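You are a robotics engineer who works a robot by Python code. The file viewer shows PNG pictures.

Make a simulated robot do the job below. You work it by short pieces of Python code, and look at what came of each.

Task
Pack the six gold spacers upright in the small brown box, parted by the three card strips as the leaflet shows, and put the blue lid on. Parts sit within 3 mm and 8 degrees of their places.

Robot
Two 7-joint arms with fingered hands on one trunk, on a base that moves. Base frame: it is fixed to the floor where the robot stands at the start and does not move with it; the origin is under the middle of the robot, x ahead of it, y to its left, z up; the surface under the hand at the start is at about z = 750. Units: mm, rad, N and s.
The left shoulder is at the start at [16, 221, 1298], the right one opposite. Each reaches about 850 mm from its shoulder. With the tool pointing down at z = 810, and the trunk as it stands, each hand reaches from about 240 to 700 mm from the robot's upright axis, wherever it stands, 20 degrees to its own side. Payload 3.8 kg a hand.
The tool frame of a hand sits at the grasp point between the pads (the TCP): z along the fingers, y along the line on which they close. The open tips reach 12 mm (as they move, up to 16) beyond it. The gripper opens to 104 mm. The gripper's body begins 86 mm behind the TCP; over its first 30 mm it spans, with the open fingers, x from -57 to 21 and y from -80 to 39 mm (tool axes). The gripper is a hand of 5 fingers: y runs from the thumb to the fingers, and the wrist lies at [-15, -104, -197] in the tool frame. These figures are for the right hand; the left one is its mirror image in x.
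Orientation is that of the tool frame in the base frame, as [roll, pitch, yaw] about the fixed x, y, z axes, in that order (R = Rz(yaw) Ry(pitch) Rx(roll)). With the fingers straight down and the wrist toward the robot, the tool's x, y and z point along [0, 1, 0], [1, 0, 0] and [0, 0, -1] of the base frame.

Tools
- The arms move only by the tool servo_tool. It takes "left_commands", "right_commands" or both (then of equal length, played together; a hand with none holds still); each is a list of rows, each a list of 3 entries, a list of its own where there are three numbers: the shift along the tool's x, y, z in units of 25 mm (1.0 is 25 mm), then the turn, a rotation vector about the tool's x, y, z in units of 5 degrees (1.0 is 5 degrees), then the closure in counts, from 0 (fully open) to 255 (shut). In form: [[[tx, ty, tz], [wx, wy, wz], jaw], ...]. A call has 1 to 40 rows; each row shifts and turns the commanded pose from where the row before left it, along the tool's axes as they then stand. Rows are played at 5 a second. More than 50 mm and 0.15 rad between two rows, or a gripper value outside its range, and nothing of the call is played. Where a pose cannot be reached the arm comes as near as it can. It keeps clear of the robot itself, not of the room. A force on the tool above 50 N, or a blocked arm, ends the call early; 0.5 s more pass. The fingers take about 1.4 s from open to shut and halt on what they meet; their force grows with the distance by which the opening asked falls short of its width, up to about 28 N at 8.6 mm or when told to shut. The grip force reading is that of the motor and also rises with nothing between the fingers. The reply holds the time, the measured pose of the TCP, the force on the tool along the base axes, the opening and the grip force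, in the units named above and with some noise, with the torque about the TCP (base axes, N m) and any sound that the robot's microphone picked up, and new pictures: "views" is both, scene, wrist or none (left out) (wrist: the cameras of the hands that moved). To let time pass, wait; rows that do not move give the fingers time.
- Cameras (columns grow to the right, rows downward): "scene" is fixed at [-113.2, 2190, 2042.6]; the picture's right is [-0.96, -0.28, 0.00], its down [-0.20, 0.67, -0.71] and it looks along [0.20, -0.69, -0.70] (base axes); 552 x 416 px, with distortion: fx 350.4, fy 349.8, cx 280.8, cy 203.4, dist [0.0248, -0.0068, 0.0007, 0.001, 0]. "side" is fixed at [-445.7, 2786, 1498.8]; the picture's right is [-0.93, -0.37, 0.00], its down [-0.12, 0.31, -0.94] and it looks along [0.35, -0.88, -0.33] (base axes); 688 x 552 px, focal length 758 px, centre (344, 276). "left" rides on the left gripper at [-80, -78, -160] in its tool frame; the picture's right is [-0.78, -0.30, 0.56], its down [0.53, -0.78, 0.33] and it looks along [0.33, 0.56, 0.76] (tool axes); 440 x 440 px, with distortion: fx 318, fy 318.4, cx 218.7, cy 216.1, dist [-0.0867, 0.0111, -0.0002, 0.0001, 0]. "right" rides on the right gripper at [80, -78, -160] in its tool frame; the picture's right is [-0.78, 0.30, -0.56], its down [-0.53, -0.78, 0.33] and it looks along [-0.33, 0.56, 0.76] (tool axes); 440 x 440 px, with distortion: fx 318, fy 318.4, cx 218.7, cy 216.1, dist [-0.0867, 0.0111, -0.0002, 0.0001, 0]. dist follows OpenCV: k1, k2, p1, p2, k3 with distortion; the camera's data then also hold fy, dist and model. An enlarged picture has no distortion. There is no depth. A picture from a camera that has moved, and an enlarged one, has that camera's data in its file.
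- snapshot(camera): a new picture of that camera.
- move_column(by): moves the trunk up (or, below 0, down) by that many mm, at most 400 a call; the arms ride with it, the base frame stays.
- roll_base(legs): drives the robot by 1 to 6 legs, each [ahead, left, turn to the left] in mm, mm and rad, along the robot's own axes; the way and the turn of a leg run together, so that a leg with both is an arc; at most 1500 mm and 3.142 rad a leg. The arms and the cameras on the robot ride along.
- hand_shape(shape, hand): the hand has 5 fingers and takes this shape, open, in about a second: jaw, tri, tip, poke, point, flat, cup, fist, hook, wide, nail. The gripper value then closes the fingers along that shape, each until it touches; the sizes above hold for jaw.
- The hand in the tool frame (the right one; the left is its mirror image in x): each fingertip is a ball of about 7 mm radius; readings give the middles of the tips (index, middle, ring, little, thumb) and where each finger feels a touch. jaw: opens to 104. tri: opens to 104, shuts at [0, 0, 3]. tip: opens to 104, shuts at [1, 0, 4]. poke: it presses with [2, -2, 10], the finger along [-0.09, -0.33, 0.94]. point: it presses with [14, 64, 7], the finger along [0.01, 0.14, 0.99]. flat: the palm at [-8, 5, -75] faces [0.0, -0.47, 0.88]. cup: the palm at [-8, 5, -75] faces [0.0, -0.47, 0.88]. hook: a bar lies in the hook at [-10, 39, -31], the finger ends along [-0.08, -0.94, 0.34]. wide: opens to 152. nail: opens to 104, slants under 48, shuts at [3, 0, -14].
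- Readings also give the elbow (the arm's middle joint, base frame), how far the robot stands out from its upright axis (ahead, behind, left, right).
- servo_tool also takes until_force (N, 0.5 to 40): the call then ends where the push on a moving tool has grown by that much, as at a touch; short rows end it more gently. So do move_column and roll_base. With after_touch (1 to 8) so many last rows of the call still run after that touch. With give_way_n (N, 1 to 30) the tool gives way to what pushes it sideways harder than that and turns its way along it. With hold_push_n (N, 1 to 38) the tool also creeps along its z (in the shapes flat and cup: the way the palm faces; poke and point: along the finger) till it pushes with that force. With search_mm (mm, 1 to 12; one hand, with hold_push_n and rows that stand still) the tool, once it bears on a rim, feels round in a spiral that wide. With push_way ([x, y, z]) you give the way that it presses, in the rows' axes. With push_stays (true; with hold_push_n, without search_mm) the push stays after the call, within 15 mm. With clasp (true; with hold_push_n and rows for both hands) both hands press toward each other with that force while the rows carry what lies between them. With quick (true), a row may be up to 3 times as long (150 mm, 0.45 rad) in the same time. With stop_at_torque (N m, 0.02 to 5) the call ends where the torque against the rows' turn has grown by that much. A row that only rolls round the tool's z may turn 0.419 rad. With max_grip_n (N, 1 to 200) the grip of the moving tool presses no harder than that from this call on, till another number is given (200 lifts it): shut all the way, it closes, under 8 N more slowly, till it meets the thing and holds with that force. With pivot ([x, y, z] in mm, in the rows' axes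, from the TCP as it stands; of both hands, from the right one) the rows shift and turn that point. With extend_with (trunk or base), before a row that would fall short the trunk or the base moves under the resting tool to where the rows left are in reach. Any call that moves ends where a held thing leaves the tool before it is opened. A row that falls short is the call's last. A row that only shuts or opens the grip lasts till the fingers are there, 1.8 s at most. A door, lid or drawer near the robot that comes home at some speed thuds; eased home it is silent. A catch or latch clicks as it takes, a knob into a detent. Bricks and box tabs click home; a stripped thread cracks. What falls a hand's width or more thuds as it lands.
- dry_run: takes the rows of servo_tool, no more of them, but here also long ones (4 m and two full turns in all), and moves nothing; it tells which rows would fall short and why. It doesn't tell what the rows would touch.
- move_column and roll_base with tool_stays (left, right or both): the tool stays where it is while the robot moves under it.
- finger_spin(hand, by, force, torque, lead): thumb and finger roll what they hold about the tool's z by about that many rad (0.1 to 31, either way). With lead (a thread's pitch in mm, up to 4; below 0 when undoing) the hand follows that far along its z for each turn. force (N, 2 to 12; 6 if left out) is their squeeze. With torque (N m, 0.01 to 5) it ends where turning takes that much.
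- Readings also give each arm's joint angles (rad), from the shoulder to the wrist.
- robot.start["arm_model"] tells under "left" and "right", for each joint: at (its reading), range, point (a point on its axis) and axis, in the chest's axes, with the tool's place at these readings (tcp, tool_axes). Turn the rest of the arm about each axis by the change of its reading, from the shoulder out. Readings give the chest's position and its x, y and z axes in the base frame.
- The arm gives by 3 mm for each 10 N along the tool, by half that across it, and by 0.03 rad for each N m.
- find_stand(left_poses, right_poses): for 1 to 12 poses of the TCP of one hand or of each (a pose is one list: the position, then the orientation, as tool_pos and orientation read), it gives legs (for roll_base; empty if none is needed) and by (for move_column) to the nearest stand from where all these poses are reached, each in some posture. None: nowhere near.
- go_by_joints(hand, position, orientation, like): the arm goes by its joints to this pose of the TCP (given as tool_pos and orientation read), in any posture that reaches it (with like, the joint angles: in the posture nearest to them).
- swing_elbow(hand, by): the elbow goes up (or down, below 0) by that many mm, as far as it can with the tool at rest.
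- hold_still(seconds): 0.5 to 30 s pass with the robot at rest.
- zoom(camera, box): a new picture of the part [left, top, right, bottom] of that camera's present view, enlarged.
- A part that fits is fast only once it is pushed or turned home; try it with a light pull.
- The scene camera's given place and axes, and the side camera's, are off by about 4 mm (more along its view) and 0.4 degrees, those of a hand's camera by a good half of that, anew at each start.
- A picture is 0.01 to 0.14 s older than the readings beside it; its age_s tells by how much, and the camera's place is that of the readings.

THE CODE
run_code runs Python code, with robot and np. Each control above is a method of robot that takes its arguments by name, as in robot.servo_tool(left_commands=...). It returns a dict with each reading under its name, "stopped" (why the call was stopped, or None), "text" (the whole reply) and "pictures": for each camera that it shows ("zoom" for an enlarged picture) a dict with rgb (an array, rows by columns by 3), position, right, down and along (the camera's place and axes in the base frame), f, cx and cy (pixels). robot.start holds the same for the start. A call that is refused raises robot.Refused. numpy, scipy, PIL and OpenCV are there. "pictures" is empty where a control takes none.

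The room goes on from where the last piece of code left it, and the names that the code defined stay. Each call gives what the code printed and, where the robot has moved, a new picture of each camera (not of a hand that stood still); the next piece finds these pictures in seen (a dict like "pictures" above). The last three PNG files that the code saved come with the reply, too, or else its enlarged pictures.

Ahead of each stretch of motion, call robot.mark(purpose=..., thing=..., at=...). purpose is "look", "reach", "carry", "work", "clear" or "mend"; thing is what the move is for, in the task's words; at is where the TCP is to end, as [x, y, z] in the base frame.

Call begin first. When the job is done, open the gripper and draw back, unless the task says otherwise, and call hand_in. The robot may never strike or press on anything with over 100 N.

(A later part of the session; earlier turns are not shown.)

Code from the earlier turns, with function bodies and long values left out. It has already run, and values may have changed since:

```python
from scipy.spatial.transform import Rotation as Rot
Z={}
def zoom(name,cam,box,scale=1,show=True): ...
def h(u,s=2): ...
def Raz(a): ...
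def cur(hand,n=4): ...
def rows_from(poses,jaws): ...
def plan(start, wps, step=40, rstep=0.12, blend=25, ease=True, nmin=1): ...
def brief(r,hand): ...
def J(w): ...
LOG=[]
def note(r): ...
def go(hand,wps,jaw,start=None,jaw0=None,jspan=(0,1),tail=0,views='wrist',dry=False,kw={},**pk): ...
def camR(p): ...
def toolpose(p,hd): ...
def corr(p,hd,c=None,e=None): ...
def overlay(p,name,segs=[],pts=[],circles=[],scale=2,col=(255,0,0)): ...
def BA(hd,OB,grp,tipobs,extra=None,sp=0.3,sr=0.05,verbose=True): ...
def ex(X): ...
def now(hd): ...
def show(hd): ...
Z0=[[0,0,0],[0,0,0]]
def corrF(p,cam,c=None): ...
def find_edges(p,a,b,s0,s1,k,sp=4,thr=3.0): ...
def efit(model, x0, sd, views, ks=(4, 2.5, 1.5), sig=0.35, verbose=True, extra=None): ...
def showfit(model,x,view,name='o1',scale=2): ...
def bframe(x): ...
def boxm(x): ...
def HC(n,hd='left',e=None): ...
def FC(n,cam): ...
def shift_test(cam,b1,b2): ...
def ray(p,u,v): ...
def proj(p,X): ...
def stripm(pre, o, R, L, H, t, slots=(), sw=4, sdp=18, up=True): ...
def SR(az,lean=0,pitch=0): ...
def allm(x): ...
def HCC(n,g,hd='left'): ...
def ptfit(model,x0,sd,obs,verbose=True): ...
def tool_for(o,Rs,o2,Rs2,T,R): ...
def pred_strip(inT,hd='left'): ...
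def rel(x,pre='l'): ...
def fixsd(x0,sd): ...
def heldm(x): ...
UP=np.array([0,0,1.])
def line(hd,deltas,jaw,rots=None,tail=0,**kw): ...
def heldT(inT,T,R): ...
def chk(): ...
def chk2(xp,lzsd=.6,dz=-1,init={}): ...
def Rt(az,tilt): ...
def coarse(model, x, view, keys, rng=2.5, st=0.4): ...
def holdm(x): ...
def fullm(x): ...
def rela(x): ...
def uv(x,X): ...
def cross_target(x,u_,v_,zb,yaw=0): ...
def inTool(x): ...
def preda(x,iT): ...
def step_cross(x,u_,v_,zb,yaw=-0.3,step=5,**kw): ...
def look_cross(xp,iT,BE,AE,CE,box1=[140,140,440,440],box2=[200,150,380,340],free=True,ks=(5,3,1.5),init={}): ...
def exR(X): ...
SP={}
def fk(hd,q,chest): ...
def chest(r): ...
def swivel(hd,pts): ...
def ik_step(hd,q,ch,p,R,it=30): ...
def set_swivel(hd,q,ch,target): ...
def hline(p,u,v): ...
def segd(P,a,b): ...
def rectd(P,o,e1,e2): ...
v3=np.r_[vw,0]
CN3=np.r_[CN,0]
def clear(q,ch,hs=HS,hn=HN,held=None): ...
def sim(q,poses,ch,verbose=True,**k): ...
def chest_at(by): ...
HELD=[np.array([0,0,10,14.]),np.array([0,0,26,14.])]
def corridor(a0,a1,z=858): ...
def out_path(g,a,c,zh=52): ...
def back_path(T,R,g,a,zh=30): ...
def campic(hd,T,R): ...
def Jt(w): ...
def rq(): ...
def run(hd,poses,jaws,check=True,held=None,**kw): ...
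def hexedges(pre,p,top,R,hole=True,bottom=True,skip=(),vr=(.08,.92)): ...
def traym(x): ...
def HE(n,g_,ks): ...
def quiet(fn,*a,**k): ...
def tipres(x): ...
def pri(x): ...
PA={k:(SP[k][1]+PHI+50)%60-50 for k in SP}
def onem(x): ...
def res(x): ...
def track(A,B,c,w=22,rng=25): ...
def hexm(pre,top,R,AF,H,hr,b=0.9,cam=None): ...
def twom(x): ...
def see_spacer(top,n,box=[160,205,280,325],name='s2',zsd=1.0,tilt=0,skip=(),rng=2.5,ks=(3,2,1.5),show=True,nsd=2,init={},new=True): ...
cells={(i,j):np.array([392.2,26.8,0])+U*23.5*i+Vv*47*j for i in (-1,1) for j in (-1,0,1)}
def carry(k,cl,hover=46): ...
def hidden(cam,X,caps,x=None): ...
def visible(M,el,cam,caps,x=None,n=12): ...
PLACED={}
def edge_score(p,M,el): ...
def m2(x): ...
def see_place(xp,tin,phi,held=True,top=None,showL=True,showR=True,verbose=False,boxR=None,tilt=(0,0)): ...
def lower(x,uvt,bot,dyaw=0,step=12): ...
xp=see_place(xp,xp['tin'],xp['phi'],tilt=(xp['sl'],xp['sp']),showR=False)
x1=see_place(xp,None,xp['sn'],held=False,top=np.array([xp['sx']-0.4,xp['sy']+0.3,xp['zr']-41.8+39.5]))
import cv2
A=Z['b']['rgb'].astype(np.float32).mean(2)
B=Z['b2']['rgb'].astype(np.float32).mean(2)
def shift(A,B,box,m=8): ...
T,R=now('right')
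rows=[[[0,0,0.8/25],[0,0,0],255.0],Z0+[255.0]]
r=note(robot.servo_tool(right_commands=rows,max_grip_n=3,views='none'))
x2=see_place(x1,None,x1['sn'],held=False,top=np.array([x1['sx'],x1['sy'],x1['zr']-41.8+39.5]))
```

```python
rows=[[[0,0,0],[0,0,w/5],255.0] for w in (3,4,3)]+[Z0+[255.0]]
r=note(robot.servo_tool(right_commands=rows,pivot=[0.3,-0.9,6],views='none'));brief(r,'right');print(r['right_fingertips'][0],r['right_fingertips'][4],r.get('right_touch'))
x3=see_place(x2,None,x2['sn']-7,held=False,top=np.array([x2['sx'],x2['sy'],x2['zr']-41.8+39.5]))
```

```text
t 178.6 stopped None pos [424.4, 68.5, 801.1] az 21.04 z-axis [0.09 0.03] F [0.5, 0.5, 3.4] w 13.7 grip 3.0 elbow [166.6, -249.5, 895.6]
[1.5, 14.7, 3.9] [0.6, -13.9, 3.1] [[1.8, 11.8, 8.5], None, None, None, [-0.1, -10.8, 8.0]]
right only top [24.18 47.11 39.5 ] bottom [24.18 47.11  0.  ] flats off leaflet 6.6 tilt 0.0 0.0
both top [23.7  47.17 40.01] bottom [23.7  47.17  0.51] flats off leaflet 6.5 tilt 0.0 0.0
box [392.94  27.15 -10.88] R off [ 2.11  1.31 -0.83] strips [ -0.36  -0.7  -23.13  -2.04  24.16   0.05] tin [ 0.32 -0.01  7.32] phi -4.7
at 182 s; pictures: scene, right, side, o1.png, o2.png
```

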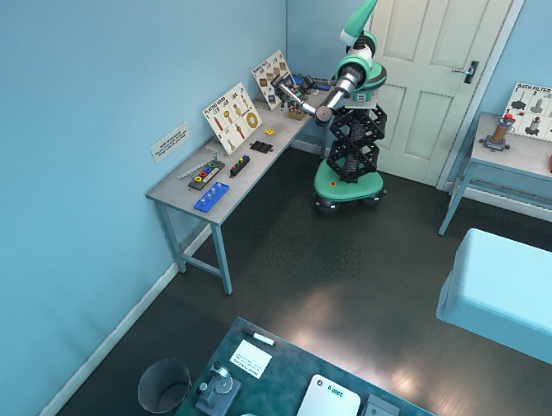

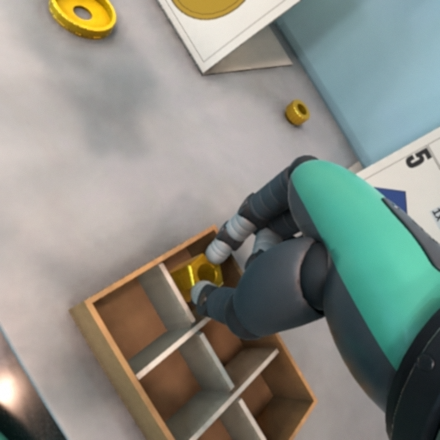

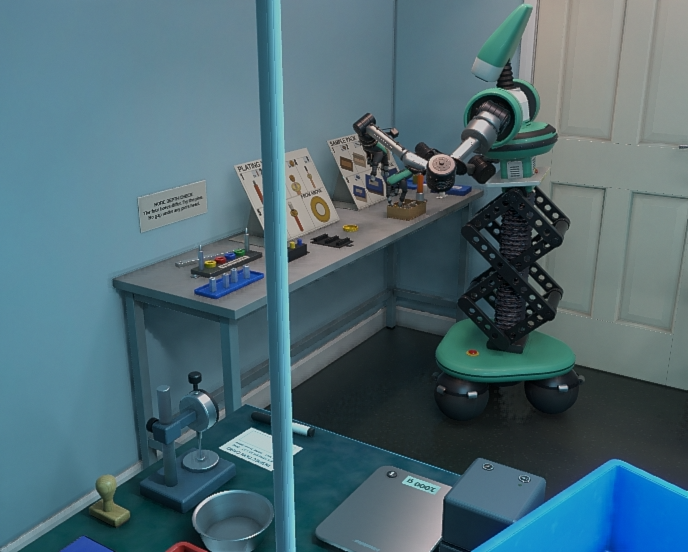

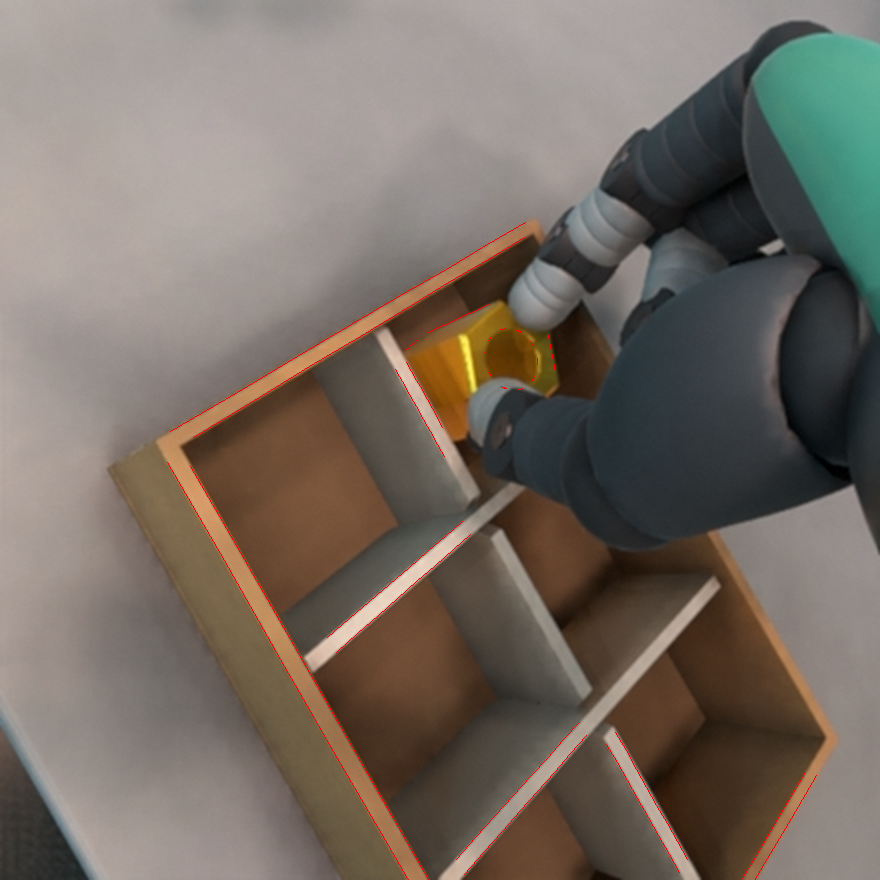

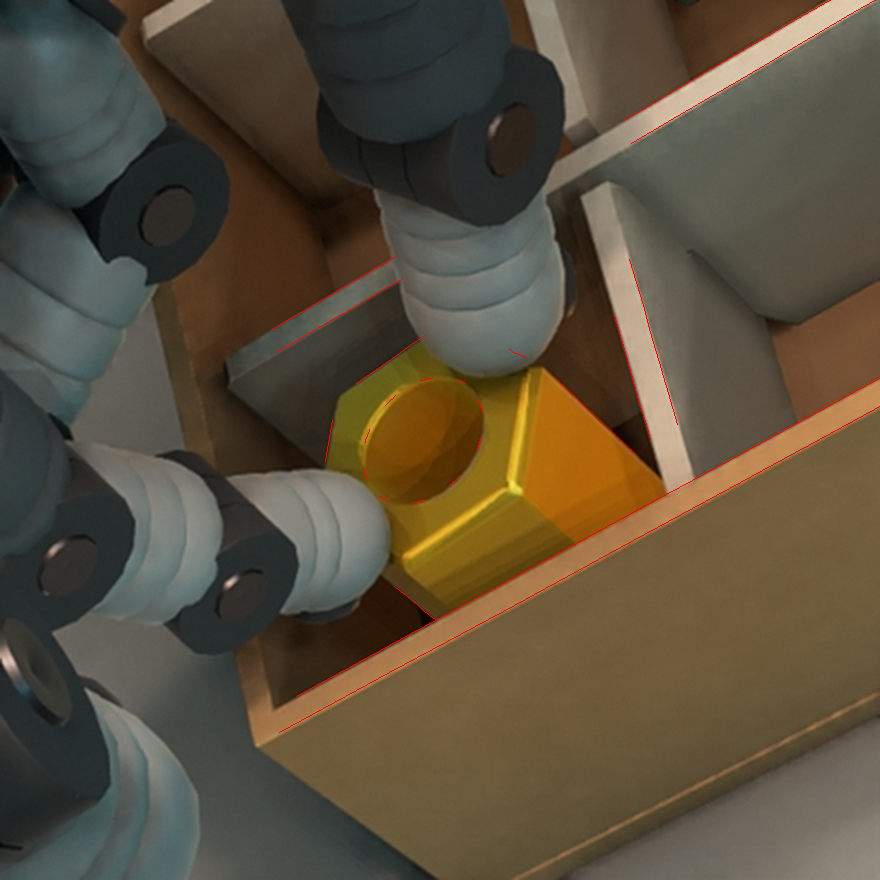

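```python
rows=[[[0,0,0],[0,0,w/5],255.0] for w in (3,3,2)]+[Z0+[255.0]]
r=note(robot.servo_tool(right_commands=rows,pivot=[0.6,-0.3,6],views='none'));brief(r,'right');print(r['right_fingertips'][0],r['right_fingertips'][4],r.get('right_touch'))
x4=see_place(x3,None,x3['sn']-3,held=False,top=np.array([x3['sx'],x3['sy'],x3['zr']-41.8+39.5]))
```

```text
t 185.5 stopped None pos [424.0, 67.5, 803.7] az 13.13 z-axis [0.51 0.24] F [0.6, 2.1, 4.5] w 11.9 grip 2.8 elbow [164.7, -237.1, 894.0]
[1.3, 11.7, 4.1] [1.0, -10.4, 2.1] [[-1.9, 11.8, 10.1], None, None, None, [-0.5, -11.3, 9.5]]
right only top [24.14 46.51 39.5 ] bottom [24.14 46.51  0.  ] flats off leaflet 7.6 tilt 0.0 0.0
both top [23.56 46.72 40.21] bottom [23.56 46.72  0.71] flats off leaflet 5.7 tilt 0.0 0.0
box [392.88  27.04 -10.87] R off [1.88 1.41 1.15] strips [ -0.36  -0.72 -23.12  -2.    24.17   0.02] tin [ 0.19 -1.01  8.27] phi -11.8
at 189 s; pictures: scene, right, side, o1.png, o2.png
```

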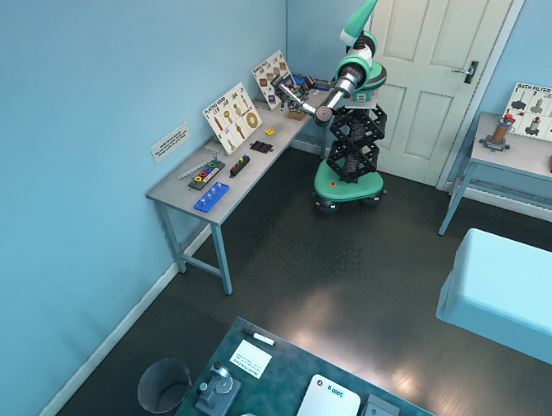

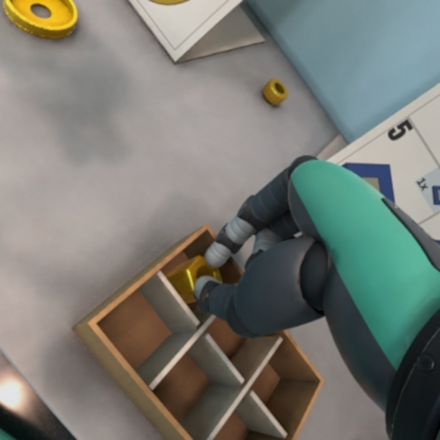

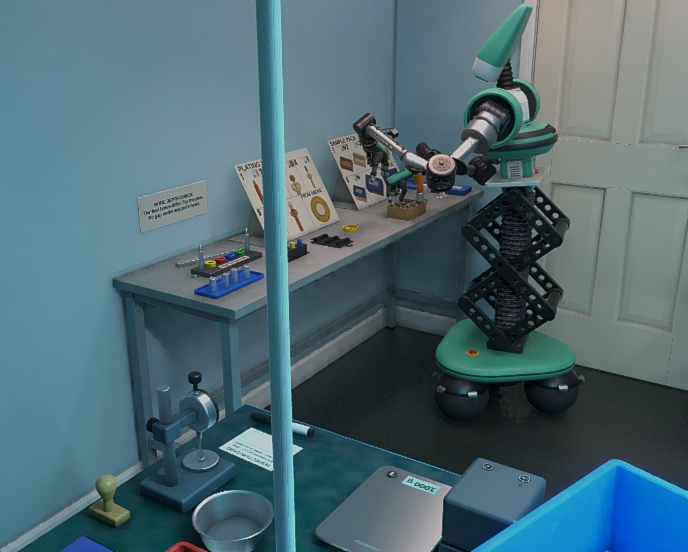

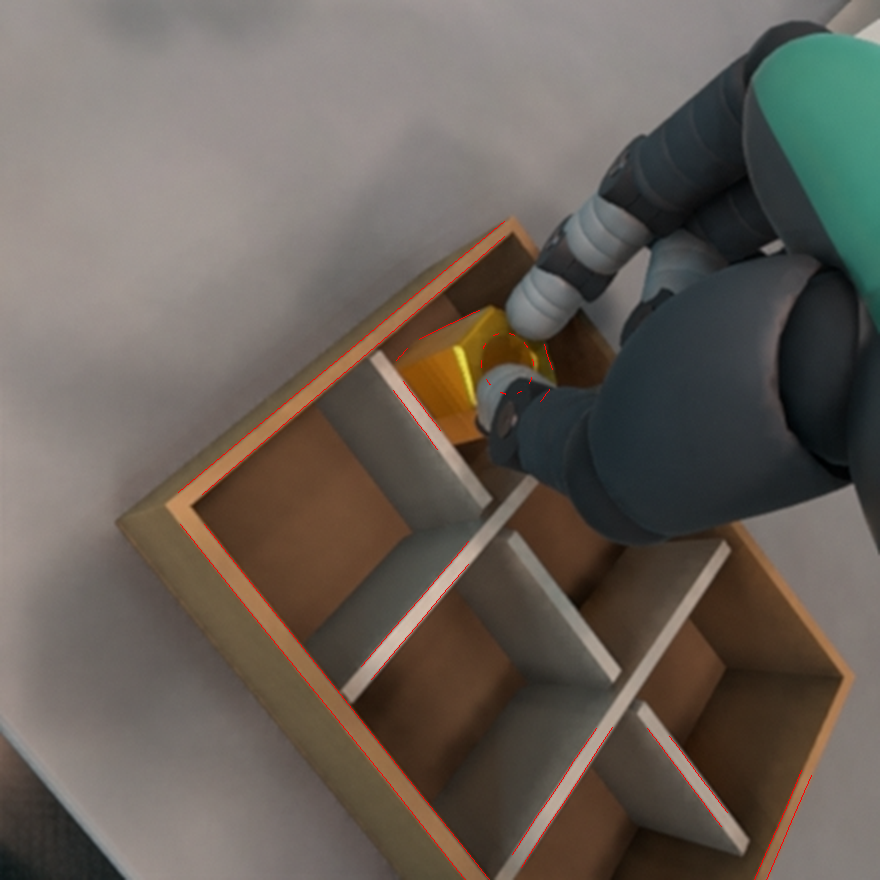

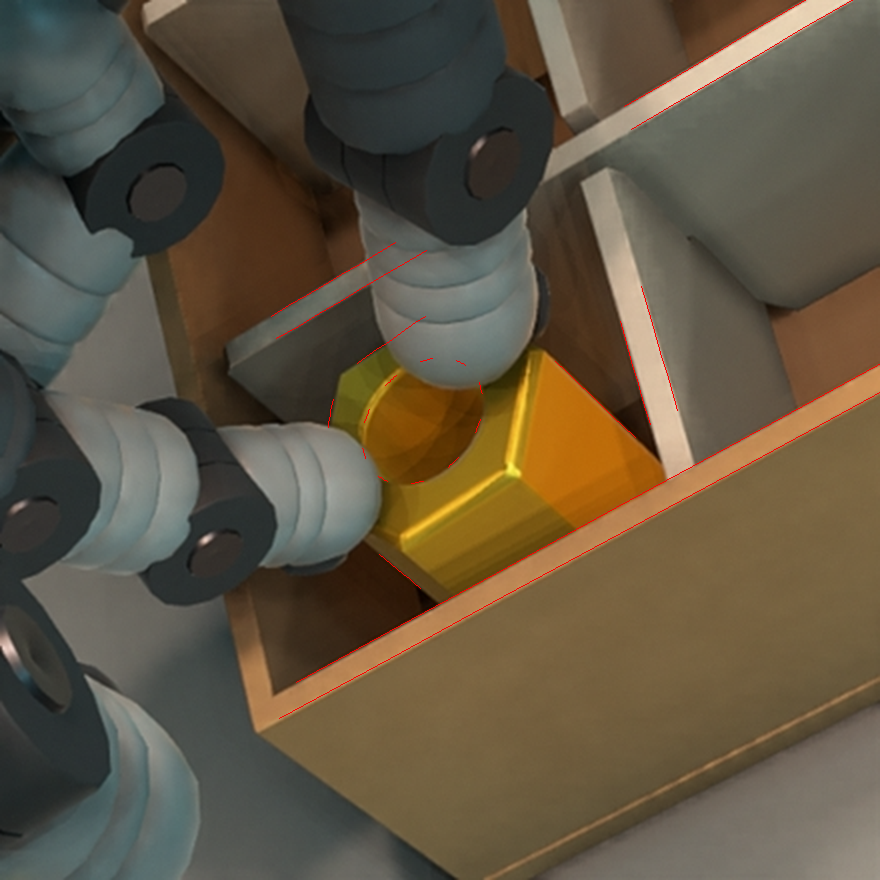

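```python
xp=x4;PLACED[(1,1)]=(23.6,46.7,6.0)
AZP=24.0;PHI=9.0;TIN=np.array([-0.2,-0.65,-0.5])
def upd_cells(x):
    c,u,v=bframe(x)
    for (i,j) in cells: cells[(i,j)]=c+u*23.5*i+v*47*j
upd_cells(xp)
for k in (6,2,4,3,1):
    a=SP[k][1]+PHI
    while a>5: a-=60
    PA[k]=a
print(PA)
def grasp_of(k): return SP[k][0]-Raz(PA[k]).apply(TIN)
def to_spacer(k,zh=30):
    T,R=now('right');g=grasp_of(k)
    p1=[(T,R),(T+UP*4,R),(T+UP*14,R)]
    wp=back_path(T,R,g,PA[k],zh)
    return p1+plan(p1[-1],wp,step=40,blend=45)[1:],g
poses,g=to_spacer(6);q,ch=rq();print(len(poses));q1=sim(q,poses,ch)
q2=sim(q1,plan(poses[-1],[(g,Raz(PA[6]))],step=10),ch);print(q2.round(2))
for k in (2,4,3,1):
    gk=grasp_of(k);ps=poses[:3]+plan(poses[2],back_path(*poses[0],gk,PA[k],0),step=40,blend=45)[1:];print(k,end=' ');qq=sim(q,ps,ch);print(qq.round(2))
```

```text
{1: np.float64(-14.785065330393756), 2: np.float64(-4.8952970657303325), 3: np.float64(-31.66793557074383), 4: np.float64(-39.013877918541006), 5: np.float64(-13.711572554951886), 6: np.float64(-40.82746441051974)}
22
side 19 lPIP(520, -516, 836) back 124 iPIP leaf 32 iDIP stem 26 tMCP post 116 fore table 109 elbow lid 117 elbow | jmarg 0.39 6 e 0.000 sw 45
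side 19 lPIP(520, -516, 824) back 124 iPIP leaf 82 cam stem 199 cam post 169 fore table 158 fore lid 139 fore | jmarg 0.7 6 e 0.000 sw 45
[ 0.28  0.74  0.06  1.55  0.34 -1.24  0.68]
2 side -5 elbow(499, -409, 846) back 61 iPIP leaf 28 iDIP stem 26 tMCP post 115 tIP table 109 elbow lid 117 elbow | jmarg 0.4 6 e 0.000 sw 47
[ 0.56  0.76 -0.19  1.29  0.75 -1.03  0.03]
4 side 15 lPIP(603, -536, 806) back 38 iPIP leaf 15 cam(603, -536, 794) stem 27 tMCP post 116 tIP table 109 elbow lid 117 elbow | jmarg 0.39 6 e 0.000 sw 38
[ 0.69  0.67 -0.13  1.09  0.32 -1.1   0.54]
3 side 16 elbow(495, -400, 846) back 49 iPIP leaf 31 iDIP stem 27 tMCP post 115 tIP table 109 elbow lid 117 elbow | jmarg 0.39 6 e 0.000 sw 41
[ 0.61  0.68 -0.15  1.24  0.38 -1.13  0.51]
1 side 2 elbow(495, -397, 846) back 6 iPIP(643, -488, 806) leaf 22 cam stem 27 tMCP post 115 tIP table 109 elbow lid 117 elbow | jmarg 0.4 6 e 0.000 sw 39
[ 0.83  0.65 -0.25  0.93  0.61 -0.98  0.06]
at 191 s; pictures: none, as the robot has not moved
```

```python
robot.mark(purpose='clear',thing='gold spacer',at=poses[2][0].round(1).tolist())
n=len(poses)-1
jaws=[J(16),J(18)]+list(np.linspace(J(20),Jt(36),5))+[Jt(36)]*(n-7)
robot.mark(purpose='reach',thing='gold spacer',at=g.round(1).tolist())
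r=run('right',poses,jaws,max_grip_n=6)
pr=corr(robot.snapshot(camera='right')['pictures']['right'],'right');q_=proj(pr,[SP[6][0],SP[6][0]-UP*30]).mean(0);print(q_)
xs,t=see_spacer(SP[6][0],SP[6][1],box=[int(q_[0]-55),int(q_[1]-55),int(q_[0]+55),int(q_[1]+55)],rng=4)
zoom('b3','left',[195,65,315,200],2);
```

```text
side 19 lPIP(520, -516, 836) back 124 iPIP leaf 32 iDIP stem 26 tMCP post 116 fore table 109 elbow lid 117 elbow | jmarg 0.39 6 e 0.000 sw 45
t 196.8 stopped None pos [520.1, -518.0, 825.5] az -40.67 z-axis [-0.38 -0.13] F [0.2, 0.5, 1.1] w 36.8 grip 0.2 elbow [106.5, -442.2, 978.5]
right now [ 520.18 -517.23  824.98] az -40.71 zaxis [-0.24 -0.16]
[-0.1, 26.0, 3.8] [-0.4, -27.1, 3.0] None
[178.36 284.7 ]
sx 518.85(0.01)  sy -512.89(0.09)  sz 795.12(0.16)  sn 9.54(0.20)
top in tool [ 2.61 -3.89 29.75] phi 9.7
at 200 s; pictures: scene, right, side, o1.png, b3.png
```

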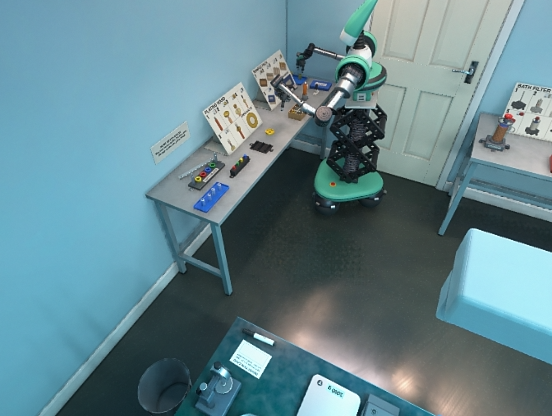

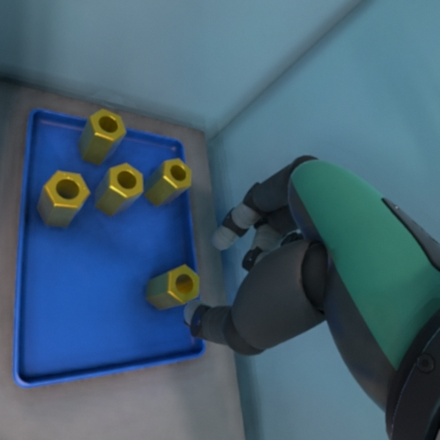

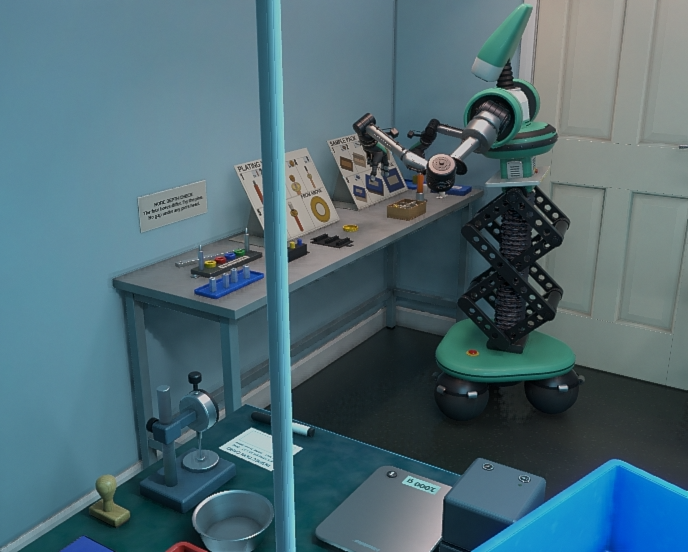

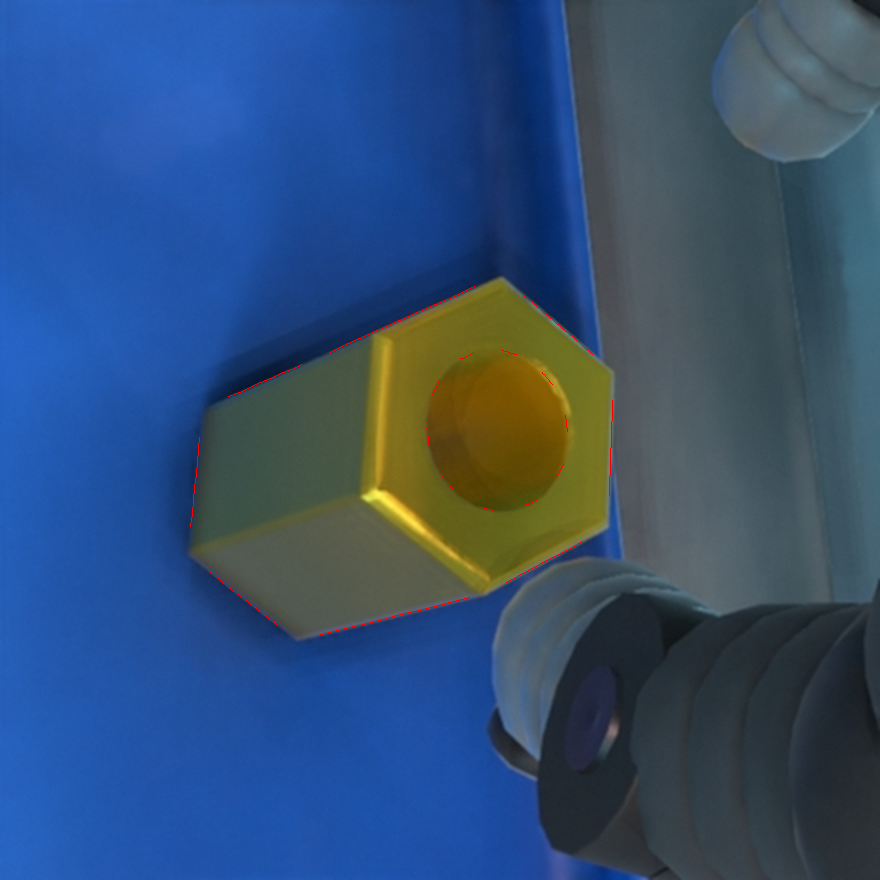

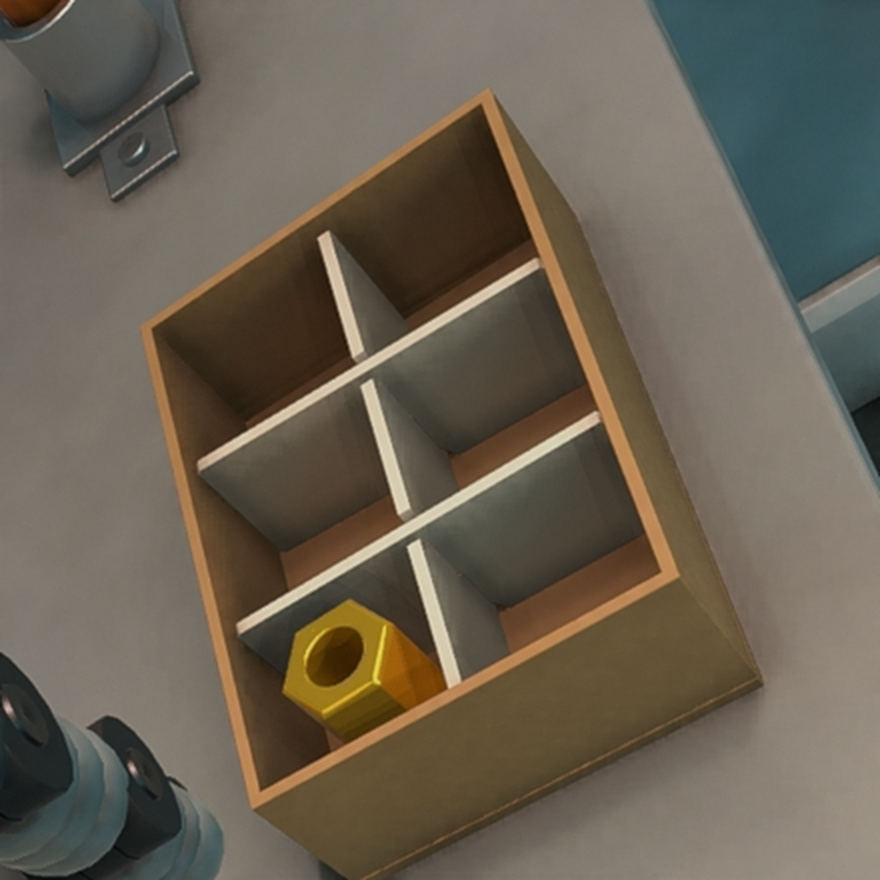

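```python
def descend(t,jaw,dphi=0):
    T,R=now('right');d=R.apply(np.array(t)-TIN);M=R.as_matrix();a=np.degrees(np.arctan2(M[1,1],M[0,1]));Rn=Raz(a+dphi)
    wp=[(T+d*np.array([1,1,.5]),Rn),(T+d,Rn)] if abs(d[2])>10 else [(T+d,Rn)]
    poses=plan((T,R),wp,step=12,blend=6,nmin=1)
    return run('right',poses+[poses[-1]],jaw,check=False,until_force=4)
def look_spacer(xs,**k):
    top=np.array([xs['sx'],xs['sy'],xs['sz']])
    pr=corr(robot.snapshot(camera='right')['pictures']['right'],'right');q_=proj(pr,[top,top-UP*30]).mean(0)
    return see_spacer(top,xs['sn'],box=[int(q_[0]-60),int(q_[1]-60),int(q_[0]+60),int(q_[1]+60)],**k)
r=descend(t,Jt(36))
xs,t=look_spacer(xs,rng=3)
```

```text
t 204.3 stopped None pos [520.9, -513.5, 793.9] az -40.67 z-axis [-0.06 -0.02] F [0.1, -0.5, -0.3] w 36.8 grip 0.1 elbow [103.0, -435.0, 969.1]
right now [ 520.99 -514.24  792.73] az -40.77 zaxis [ 0.23 -0.05]
[-0.1, 26.0, 3.8] [-0.4, -27.1, 3.0] None
sx 518.95(0.01)  sy -513.30(0.07)  sz 794.73(0.11)  sn 9.37(0.20)
top in tool [ 0.34 -0.97 -1.47] phi 9.8
at 206 s; pictures: scene, right, side, o1.png
```

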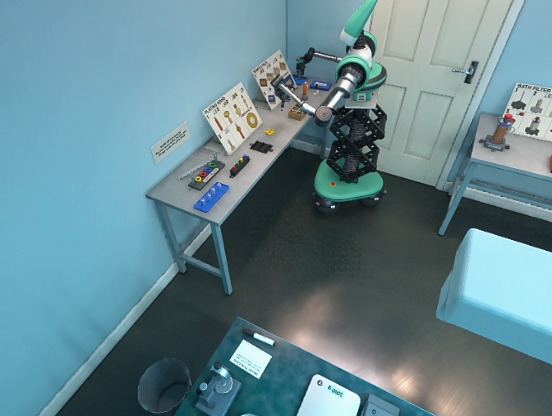

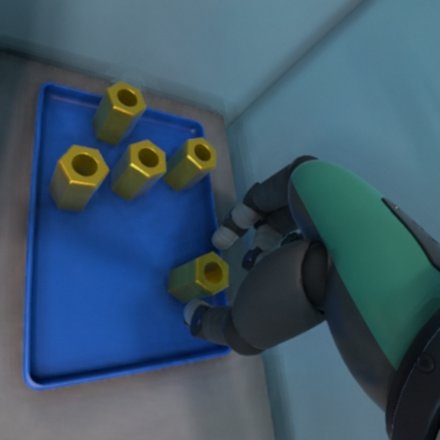

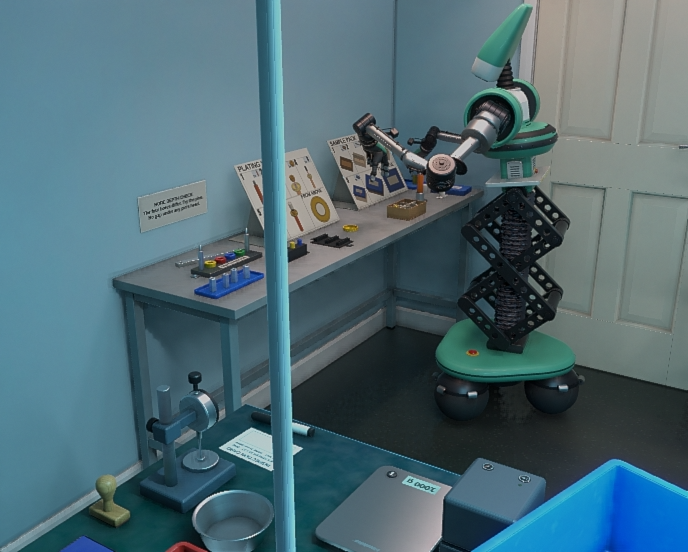

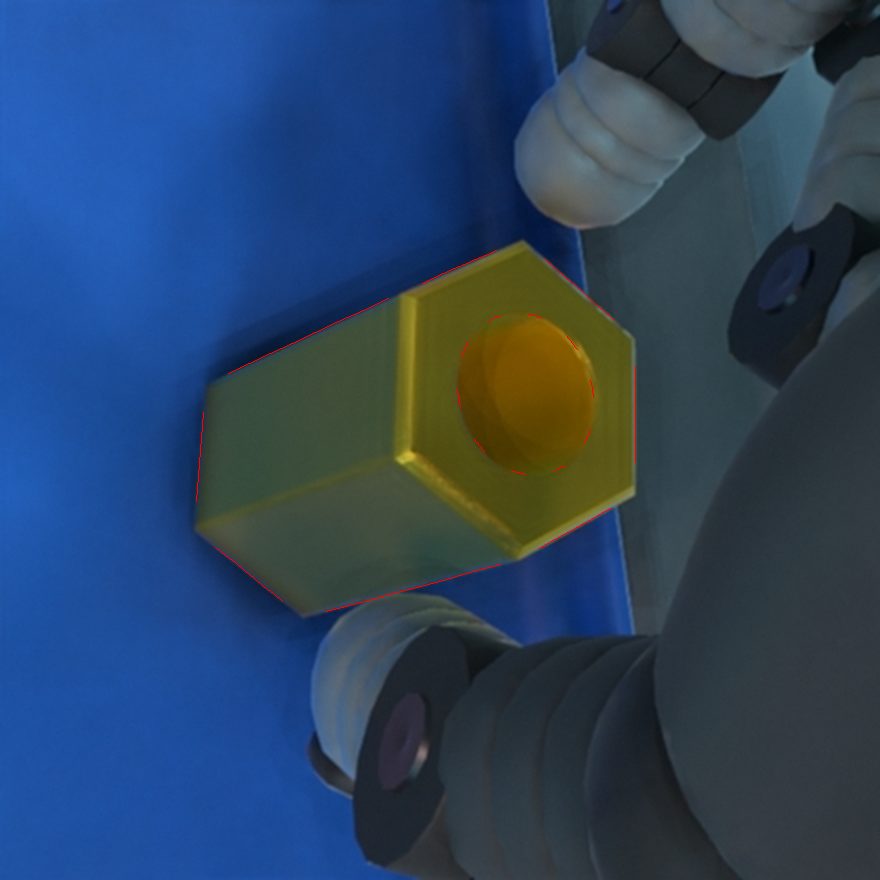

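```python
def grip(t):
    d=np.array(t)-TIN
    if np.linalg.norm(d)<0.6: d=d*0
    r=note(robot.servo_tool(right_commands=[[[float(x) for x in d/25],[0,0,0],Jt(30)],Z0+[255.0]],max_grip_n=6,views='none'));brief(r,'right');print(r['right_fingertips'][0],r['right_fingertips'][4],r.get('right_touch'));return r
r=grip(t)
xs,t=look_spacer(dict(xs,sn=xs['sn']+2),skip=('v3',),tilt=1,nsd=4)
```

```text
t 209.8 stopped None pos [519.7, -513.4, 793.8] az -40.67 z-axis [-0.06 -0.02] F [-1.3, 0.2, 0.2] w 17.9 grip 6.1 elbow [102.2, -431.3, 970.4]
[-0.6, 16.3, 4.6] [-0.2, -18.2, 3.4] [[1.6, 11.8, 4.3], None, None, None, [-0.9, -12.2, 3.0]]
sx 518.42(0.02)  sy -512.19(0.12)  sz 795.36(0.16)  sn 11.57(0.22)  sl 0.30(0.05)  sp 0.03(0.08)
top in tool [-0.27 -0.92 -0.93] phi 7.6
at 211 s; pictures: scene, right, side, o1.png
```

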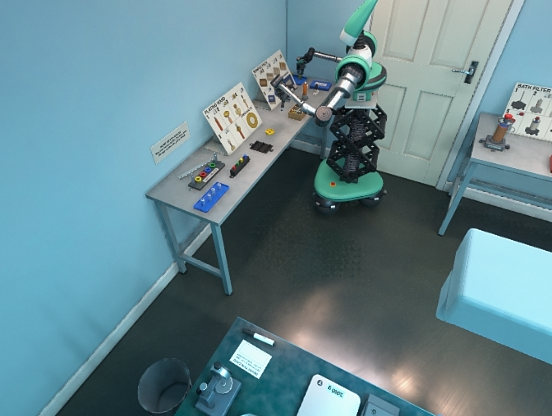

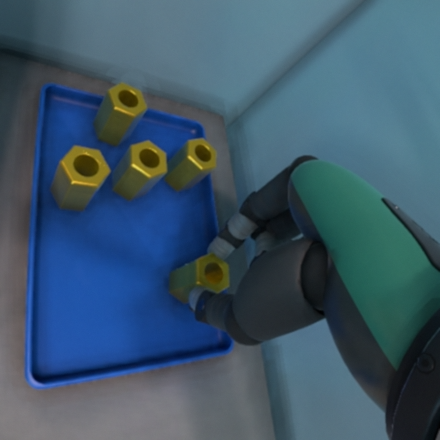

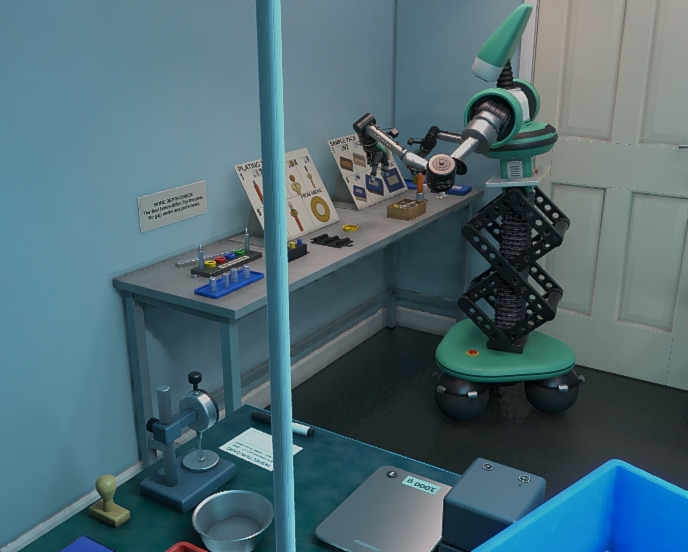

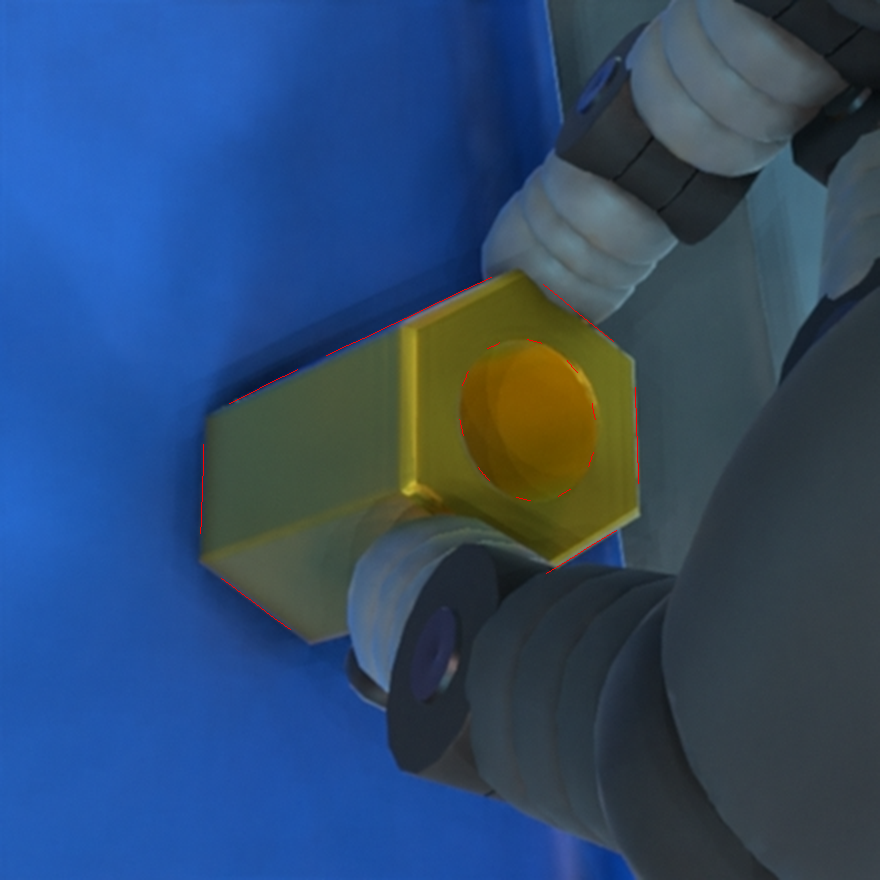

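```python
def worst(q,poses,ch,**k):
    w={}
    for p,R in poses:
        q,e=ik_step('right',q,ch,p,R)
        for o,v in clear(q,ch,**k).items():
            if o not in w or v[0]<w[o]: w[o]=v[0]
    return w,q
def carry_poses(cl,hover=46):
    T,R=now('right');c=cells[cl]+UP*800-Raz(AZP).apply([-0.3,-1.0,0])
    M=R.as_matrix();a=np.degrees(np.arctan2(M[1,1],M[0,1]))
    p1=[(T,R),(T+UP*4,R),(T+UP*14,R),(T+UP*30,R)]
    wp=out_path(T,a,c,hover);wp[0]=(T+UP*68,R)
    return p1+plan(p1[-1],wp,step=40,blend=45)[1:],c
def carry(cl,minc=5,poses=None):
    ps,c=carry_poses(cl);poses=poses or ps
    q,ch=rq();w,_=worst(q,poses,ch,held=HELD)
    if min(w.values())<minc: sim(q,poses,ch,held=HELD);print('NOT RUN');return None
    robot.mark(purpose='carry',thing='gold spacer',at=(c+UP*2).round(1).tolist())
    return run('right',poses,255,held=HELD)
r=carry((-1,1))
if r: xp=see_place(xp,t,7.6)
```

```text
side 4 elbow(504, -463, 860) back 125 iPIP leaf 37 iDIP stem 32 tMCP post 117 elbow table 109 elbow lid 118 elbow | jmarg 0.37 4 e 0.000 sw 28
NOT RUN
at 213 s; pictures: none, as the robot has not moved
```

```python
q,ch=rq();print(q,clear(q,ch),swivel('right',fk('right',q,ch)[2]))
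def corridor(a0,a1,z=858,f=(0.15,0.6,0.82),x0=492):
    return [(np.array([x0,-425,z]),Raz(a0+(a1-a0)*f[0])),(np.array([506,-215,z]),Raz(a0+(a1-a0)*f[1])),(np.array([484,-110,z]),Raz(a0+(a1-a0)*f[2]))]
CF=dict(f=(0.15,0.6,0.82),x0=492)
def out_path(g,a,c,zh=52):
    cr=corridor(a,AZP,**CF)
    return [(np.r_[g[:2],g[2]+66],Raz(a))]+cr+[(c+UP*(zh+8),Raz(AZP)),(c+UP*zh,Raz(AZP))]
def back_path(T,R,g,a,zh=30):
    cr=corridor(a,AZP,846,**CF)[::-1]
    return [(np.r_[T[:2],846],R)]+cr+[(np.r_[g[:2],846],Raz(a)),(g+UP*zh,Raz(a))]
for f,x0 in [((.15,.6,.82),492),((0,.5,.8),492),((0,.5,.8),510),((0.05,.6,.82),510),((0,.4,.7),500)]:
    CF=dict(f=f,x0=x0);ps,c=carry_poses((-1,1));print(CF,end=' ');sim(q,ps,ch,held=HELD)
# how did the real elbow compare on the last legs
for rr in LOG[-4:]: print(rr['right_elbow'],round(float((np.array(rr['right_elbow'])-CN3)@v3)))
```

```text
[ 0.26  0.82 -0.    1.57  0.39 -1.22  0.76] {'side': (16, 'elbow'), 'back': (126, 'iPIP'), 'leaf': (84, 'cam'), 'stem': (196, 'cam'), 'post': (176, 'fore'), 'table': (169, 'fore'), 'lid': (150, 'fore')} (np.float64(50.877753034100046), np.float64(481.6926394134816))
{'f': (0.15, 0.6, 0.82), 'x0': 492} side 4 elbow(504, -463, 860) back 125 iPIP leaf 37 iDIP stem 32 tMCP post 117 elbow table 109 elbow lid 118 elbow | jmarg 0.37 4 e 0.000 sw 28
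{'f': (0, 0.5, 0.8), 'x0': 492} side 7 elbow(515, -499, 858) back 125 iPIP leaf 39 iDIP stem 33 tMCP post 116 elbow table 109 elbow lid 118 elbow | jmarg 0.37 4 e 0.000 sw 29
{'f': (0, 0.5, 0.8), 'x0': 510} side 8 elbow(518, -499, 858) back 125 iPIP leaf 26 iDIP stem 33 tMCP post 116 elbow table 109 elbow lid 118 elbow | jmarg 0.37 4 e 0.000 sw 29
{'f': (0.05, 0.6, 0.82), 'x0': 510} side 8 elbow(518, -499, 858) back 125 iPIP leaf 25 iDIP stem 32 tMCP post 117 elbow table 109 elbow lid 118 elbow | jmarg 0.37 4 e 0.000 sw 28
{'f': (0, 0.4, 0.7), 'x0': 500} side 8 elbow(516, -499, 857) back 125 iPIP leaf 34 iDIP stem 35 tMCP post 116 elbow table 109 elbow lid 118 elbow | jmarg 0.37 4 e 0.000 sw 29
[164.7, -237.1, 894.0] 292
[106.5, -442.2, 978.5] 80
[103.0, -435.0, 969.1] 86
[102.2, -431.3, 970.4] 90
at 218 s; pictures: none, as the robot has not moved
```

```python
def chest_of(rr): return rr
for rr in LOG[-22:]:
    if 'right_joint angles' in rr or 'right_joint_angles' in rr:
        qq=np.array(rr.get('right_joint angles',rr.get('right_joint_angles')));M=Rot.from_euler('xyz',rr['right_orientation']).as_matrix()
        print(rr['t'],np.round(rr['right_tool_pos']),'az %.0f'%np.degrees(np.arctan2(M[1,1],M[0,1])),'sw %.1f'%swivel('right',fk('right',qq,ch)[2])[0],rr['right_elbow'],[l for l in rr['text'].split('\n') if l.startswith('stands')][0],rr.get('chest position'))
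```

```text
61.9 [ 427. -436.  883.] az -0 sw 34.9 [60.6, -427.8, 881.3] stands out: [506.0, 330.0, 441.0, 499.0] [31.8, -1.1, 1093.3]
64.2 [ 427. -436.  883.] az -0 sw 34.9 [60.6, -427.8, 881.3] stands out: [506.0, 330.0, 441.0, 499.0] [31.8, -1.1, 1093.3]
67.1 [ 427. -436.  883.] az -0 sw 34.9 [64.4, -433.5, 879.5] stands out: [504.0, 330.0, 536.0, 499.0] [32.0, -1.0, 1093.0]
68.3 [ 427. -436.  883.] az -0 sw 24.1 [88.2, -402.2, 853.0] stands out: [504.0, 330.0, 536.0, 499.0] [31.9, -1.1, 1093.2]
70.5 [ 428. -438.  881.] az -0 sw 27.2 [53.5, -374.0, 910.7] stands out: [504.0, 330.0, 528.0, 499.0] [6.0, 0.4, 1166.2]
71.7 [ 429. -436.  882.] az -0 sw 27.2 [53.5, -374.0, 910.7] stands out: [495.0, 330.0, 528.0, 499.0] [6.0, 0.4, 1166.2]
77.4 [ 528. -456.  824.] az -11 sw 24.4 [119.0, -366.1, 918.2] stands out: [577.0, 330.0, 528.0, 522.0] [6.0, 0.4, 1166.2]
84.3 [ 528. -456.  824.] az -11 sw 24.3 [119.0, -366.1, 918.2] stands out: [579.0, 330.0, 528.0, 522.0] [6.1, 0.4, 1166.2]
89.0 [ 530. -457.  790.] az -14 sw 24.0 [117.5, -357.9, 914.0] stands out: [580.0, 330.0, 528.0, 524.0] [6.1, 0.4, 1166.2]
101.3 [ 527. -456.  792.] az -14 sw 24.2 [114.6, -360.9, 911.9] stands out: [577.0, 330.0, 528.0, 521.0] [6.0, 0.4, 1166.2]
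108.3 [ 527. -454.  794.] az -14 sw 24.1 [114.6, -360.9, 911.9] stands out: [575.0, 330.0, 528.0, 520.0] [6.1, 0.4, 1166.2]
110.6 [ 527. -454.  793.] az -14 sw 24.1 [114.6, -360.9, 911.9] stands out: [572.0, 330.0, 528.0, 521.0] [6.1, 0.4, 1166.2]
122.0 [421.  67. 848.] az 33 sw 29.4 [189.7, -261.6, 911.1] stands out: [496.0, 330.0, 528.0, 332.0] [6.4, 0.4, 1165.8]
141.0 [424.  70. 805.] az 32 sw 28.7 [176.3, -263.0, 900.1] stands out: [495.0, 330.0, 528.0, 332.0] [6.3, 0.5, 1165.9]
148.9 [423.  67. 800.] az 31 sw 28.5 [171.5, -268.6, 901.0] stands out: [495.0, 330.0, 528.0, 333.0] [6.3, 0.5, 1165.9]
161.1 [423.  67. 801.] az 31 sw 28.5 [172.5, -267.2, 900.2] stands out: [495.0, 330.0, 528.0, 333.0] [6.1, 0.5, 1165.9]
171.9 [425.  68. 801.] az 31 sw 28.5 [172.5, -267.2, 900.2] stands out: [495.0, 330.0, 528.0, 333.0] [5.8, 0.4, 1165.9]
178.6 [424.  68. 801.] az 21 sw 25.1 [166.6, -249.5, 895.6] stands out: [495.0, 330.0, 528.0, 319.0] [5.8, 0.6, 1165.9]
185.5 [424.  68. 804.] az 13 sw 22.5 [164.7, -237.1, 894.0] stands out: [495.0, 330.0, 528.0, 308.0] [5.9, 0.6, 1165.9]
196.8 [ 520. -518.  826.] az -41 sw 51.0 [106.5, -442.2, 978.5] stands out: [566.0, 330.0, 527.0, 580.0] [6.0, 0.3, 1166.5]
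204.3 [ 521. -514.  794.] az -41 sw 50.7 [103.0, -435.0, 969.1] stands out: [565.0, 330.0, 527.0, 576.0] [5.9, 0.4, 1166.4]
209.8 [ 520. -513.  794.] az -41 sw 50.9 [102.2, -431.3, 970.4] stands out: [562.0, 330.0, 528.0, 575.0] [5.8, 0.5, 1166.5]
at 218 s; pictures: none, as the robot has not moved
```

```python
c=cells[(-1,1)]+UP*802
robot.mark(purpose='carry',thing='gold spacer',at=c.round(1).tolist())
r=note(robot.swing_elbow(hand='right',by=-30));brief(r,'right');q,ch=rq();print(clear(q,ch),swivel('right',fk('right',q,ch)[2]))
CF=dict(f=(0.05,0.55,0.8),x0=498)
xs2,t2=look_spacer(xs,skip=('v3',),tilt=1,nsd=4,show=False)
r=carry((-1,1),minc=15)
if r: xp=see_place(xp,t2,7.6)
```

```text
t 218.7 stopped None pos [519.9, -513.5, 793.4] az -40.67 z-axis [-0.11  0.1 ] F [-0.5, -0.1, -0.5] w 21.3 grip 6.4 elbow [109.5, -409.9, 944.6]
{'side': (22, 'lPIP'), 'back': (125, 'iPIP'), 'leaf': (83, 'cam'), 'stem': (196, 'cam'), 'post': (162, 'fore'), 'table': (150, 'fore'), 'lid': (131, 'fore')} (np.float64(40.02862208875026), np.float64(481.70255320575137))
sx 518.88(0.02)  sy -512.13(0.13)  sz 795.55(0.17)  sn 11.12(0.22)  sl 0.37(0.06)  sp 0.11(0.09)
top in tool [-0.01 -0.95 -1.34] phi 8.1
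side 22 lPIP back 125 iPIP leaf 34 iDIP stem 32 tMCP post 118 fore table 108 elbow lid 117 elbow | jmarg 0.36 4 e 0.000 sw 22
t 226.5 stopped None pos [379.9, 77.3, 847.0] az 24.19 z-axis [-0.18  0.17] F [0.5, -0.1, -0.5] w 21.0 grip 6.1 elbow [182.5, -254.8, 906.8]
right now [378.82  79.12 846.34] az 24.08 zaxis [-0.14  0.3 ]
[-0.8, 17.8, 3.6] [-0.2, -18.2, 3.4] [[1.5, 12.3, 4.0], None, None, None, [-0.1, -11.9, 3.7]]
right only top [-22.25  48.87  93.83] bottom [-21.87  49.19  54.33] flats off leaflet -1.0 tilt -0.7 0.1
both top [-20.91  48.41  92.36] bottom [-20.97  49.2   52.87] flats off leaflet -0.0 tilt -0.5 1.0
box [392.97  27.15 -10.85] R off [2.31 0.64 0.55] strips [ -0.29  -0.62 -23.18  -2.2   24.18  -0.11] tin [-1.07 -0.02 -0.17] phi 5.0
at 231 s; pictures: scene, right, side, o1.png, o2.png
```

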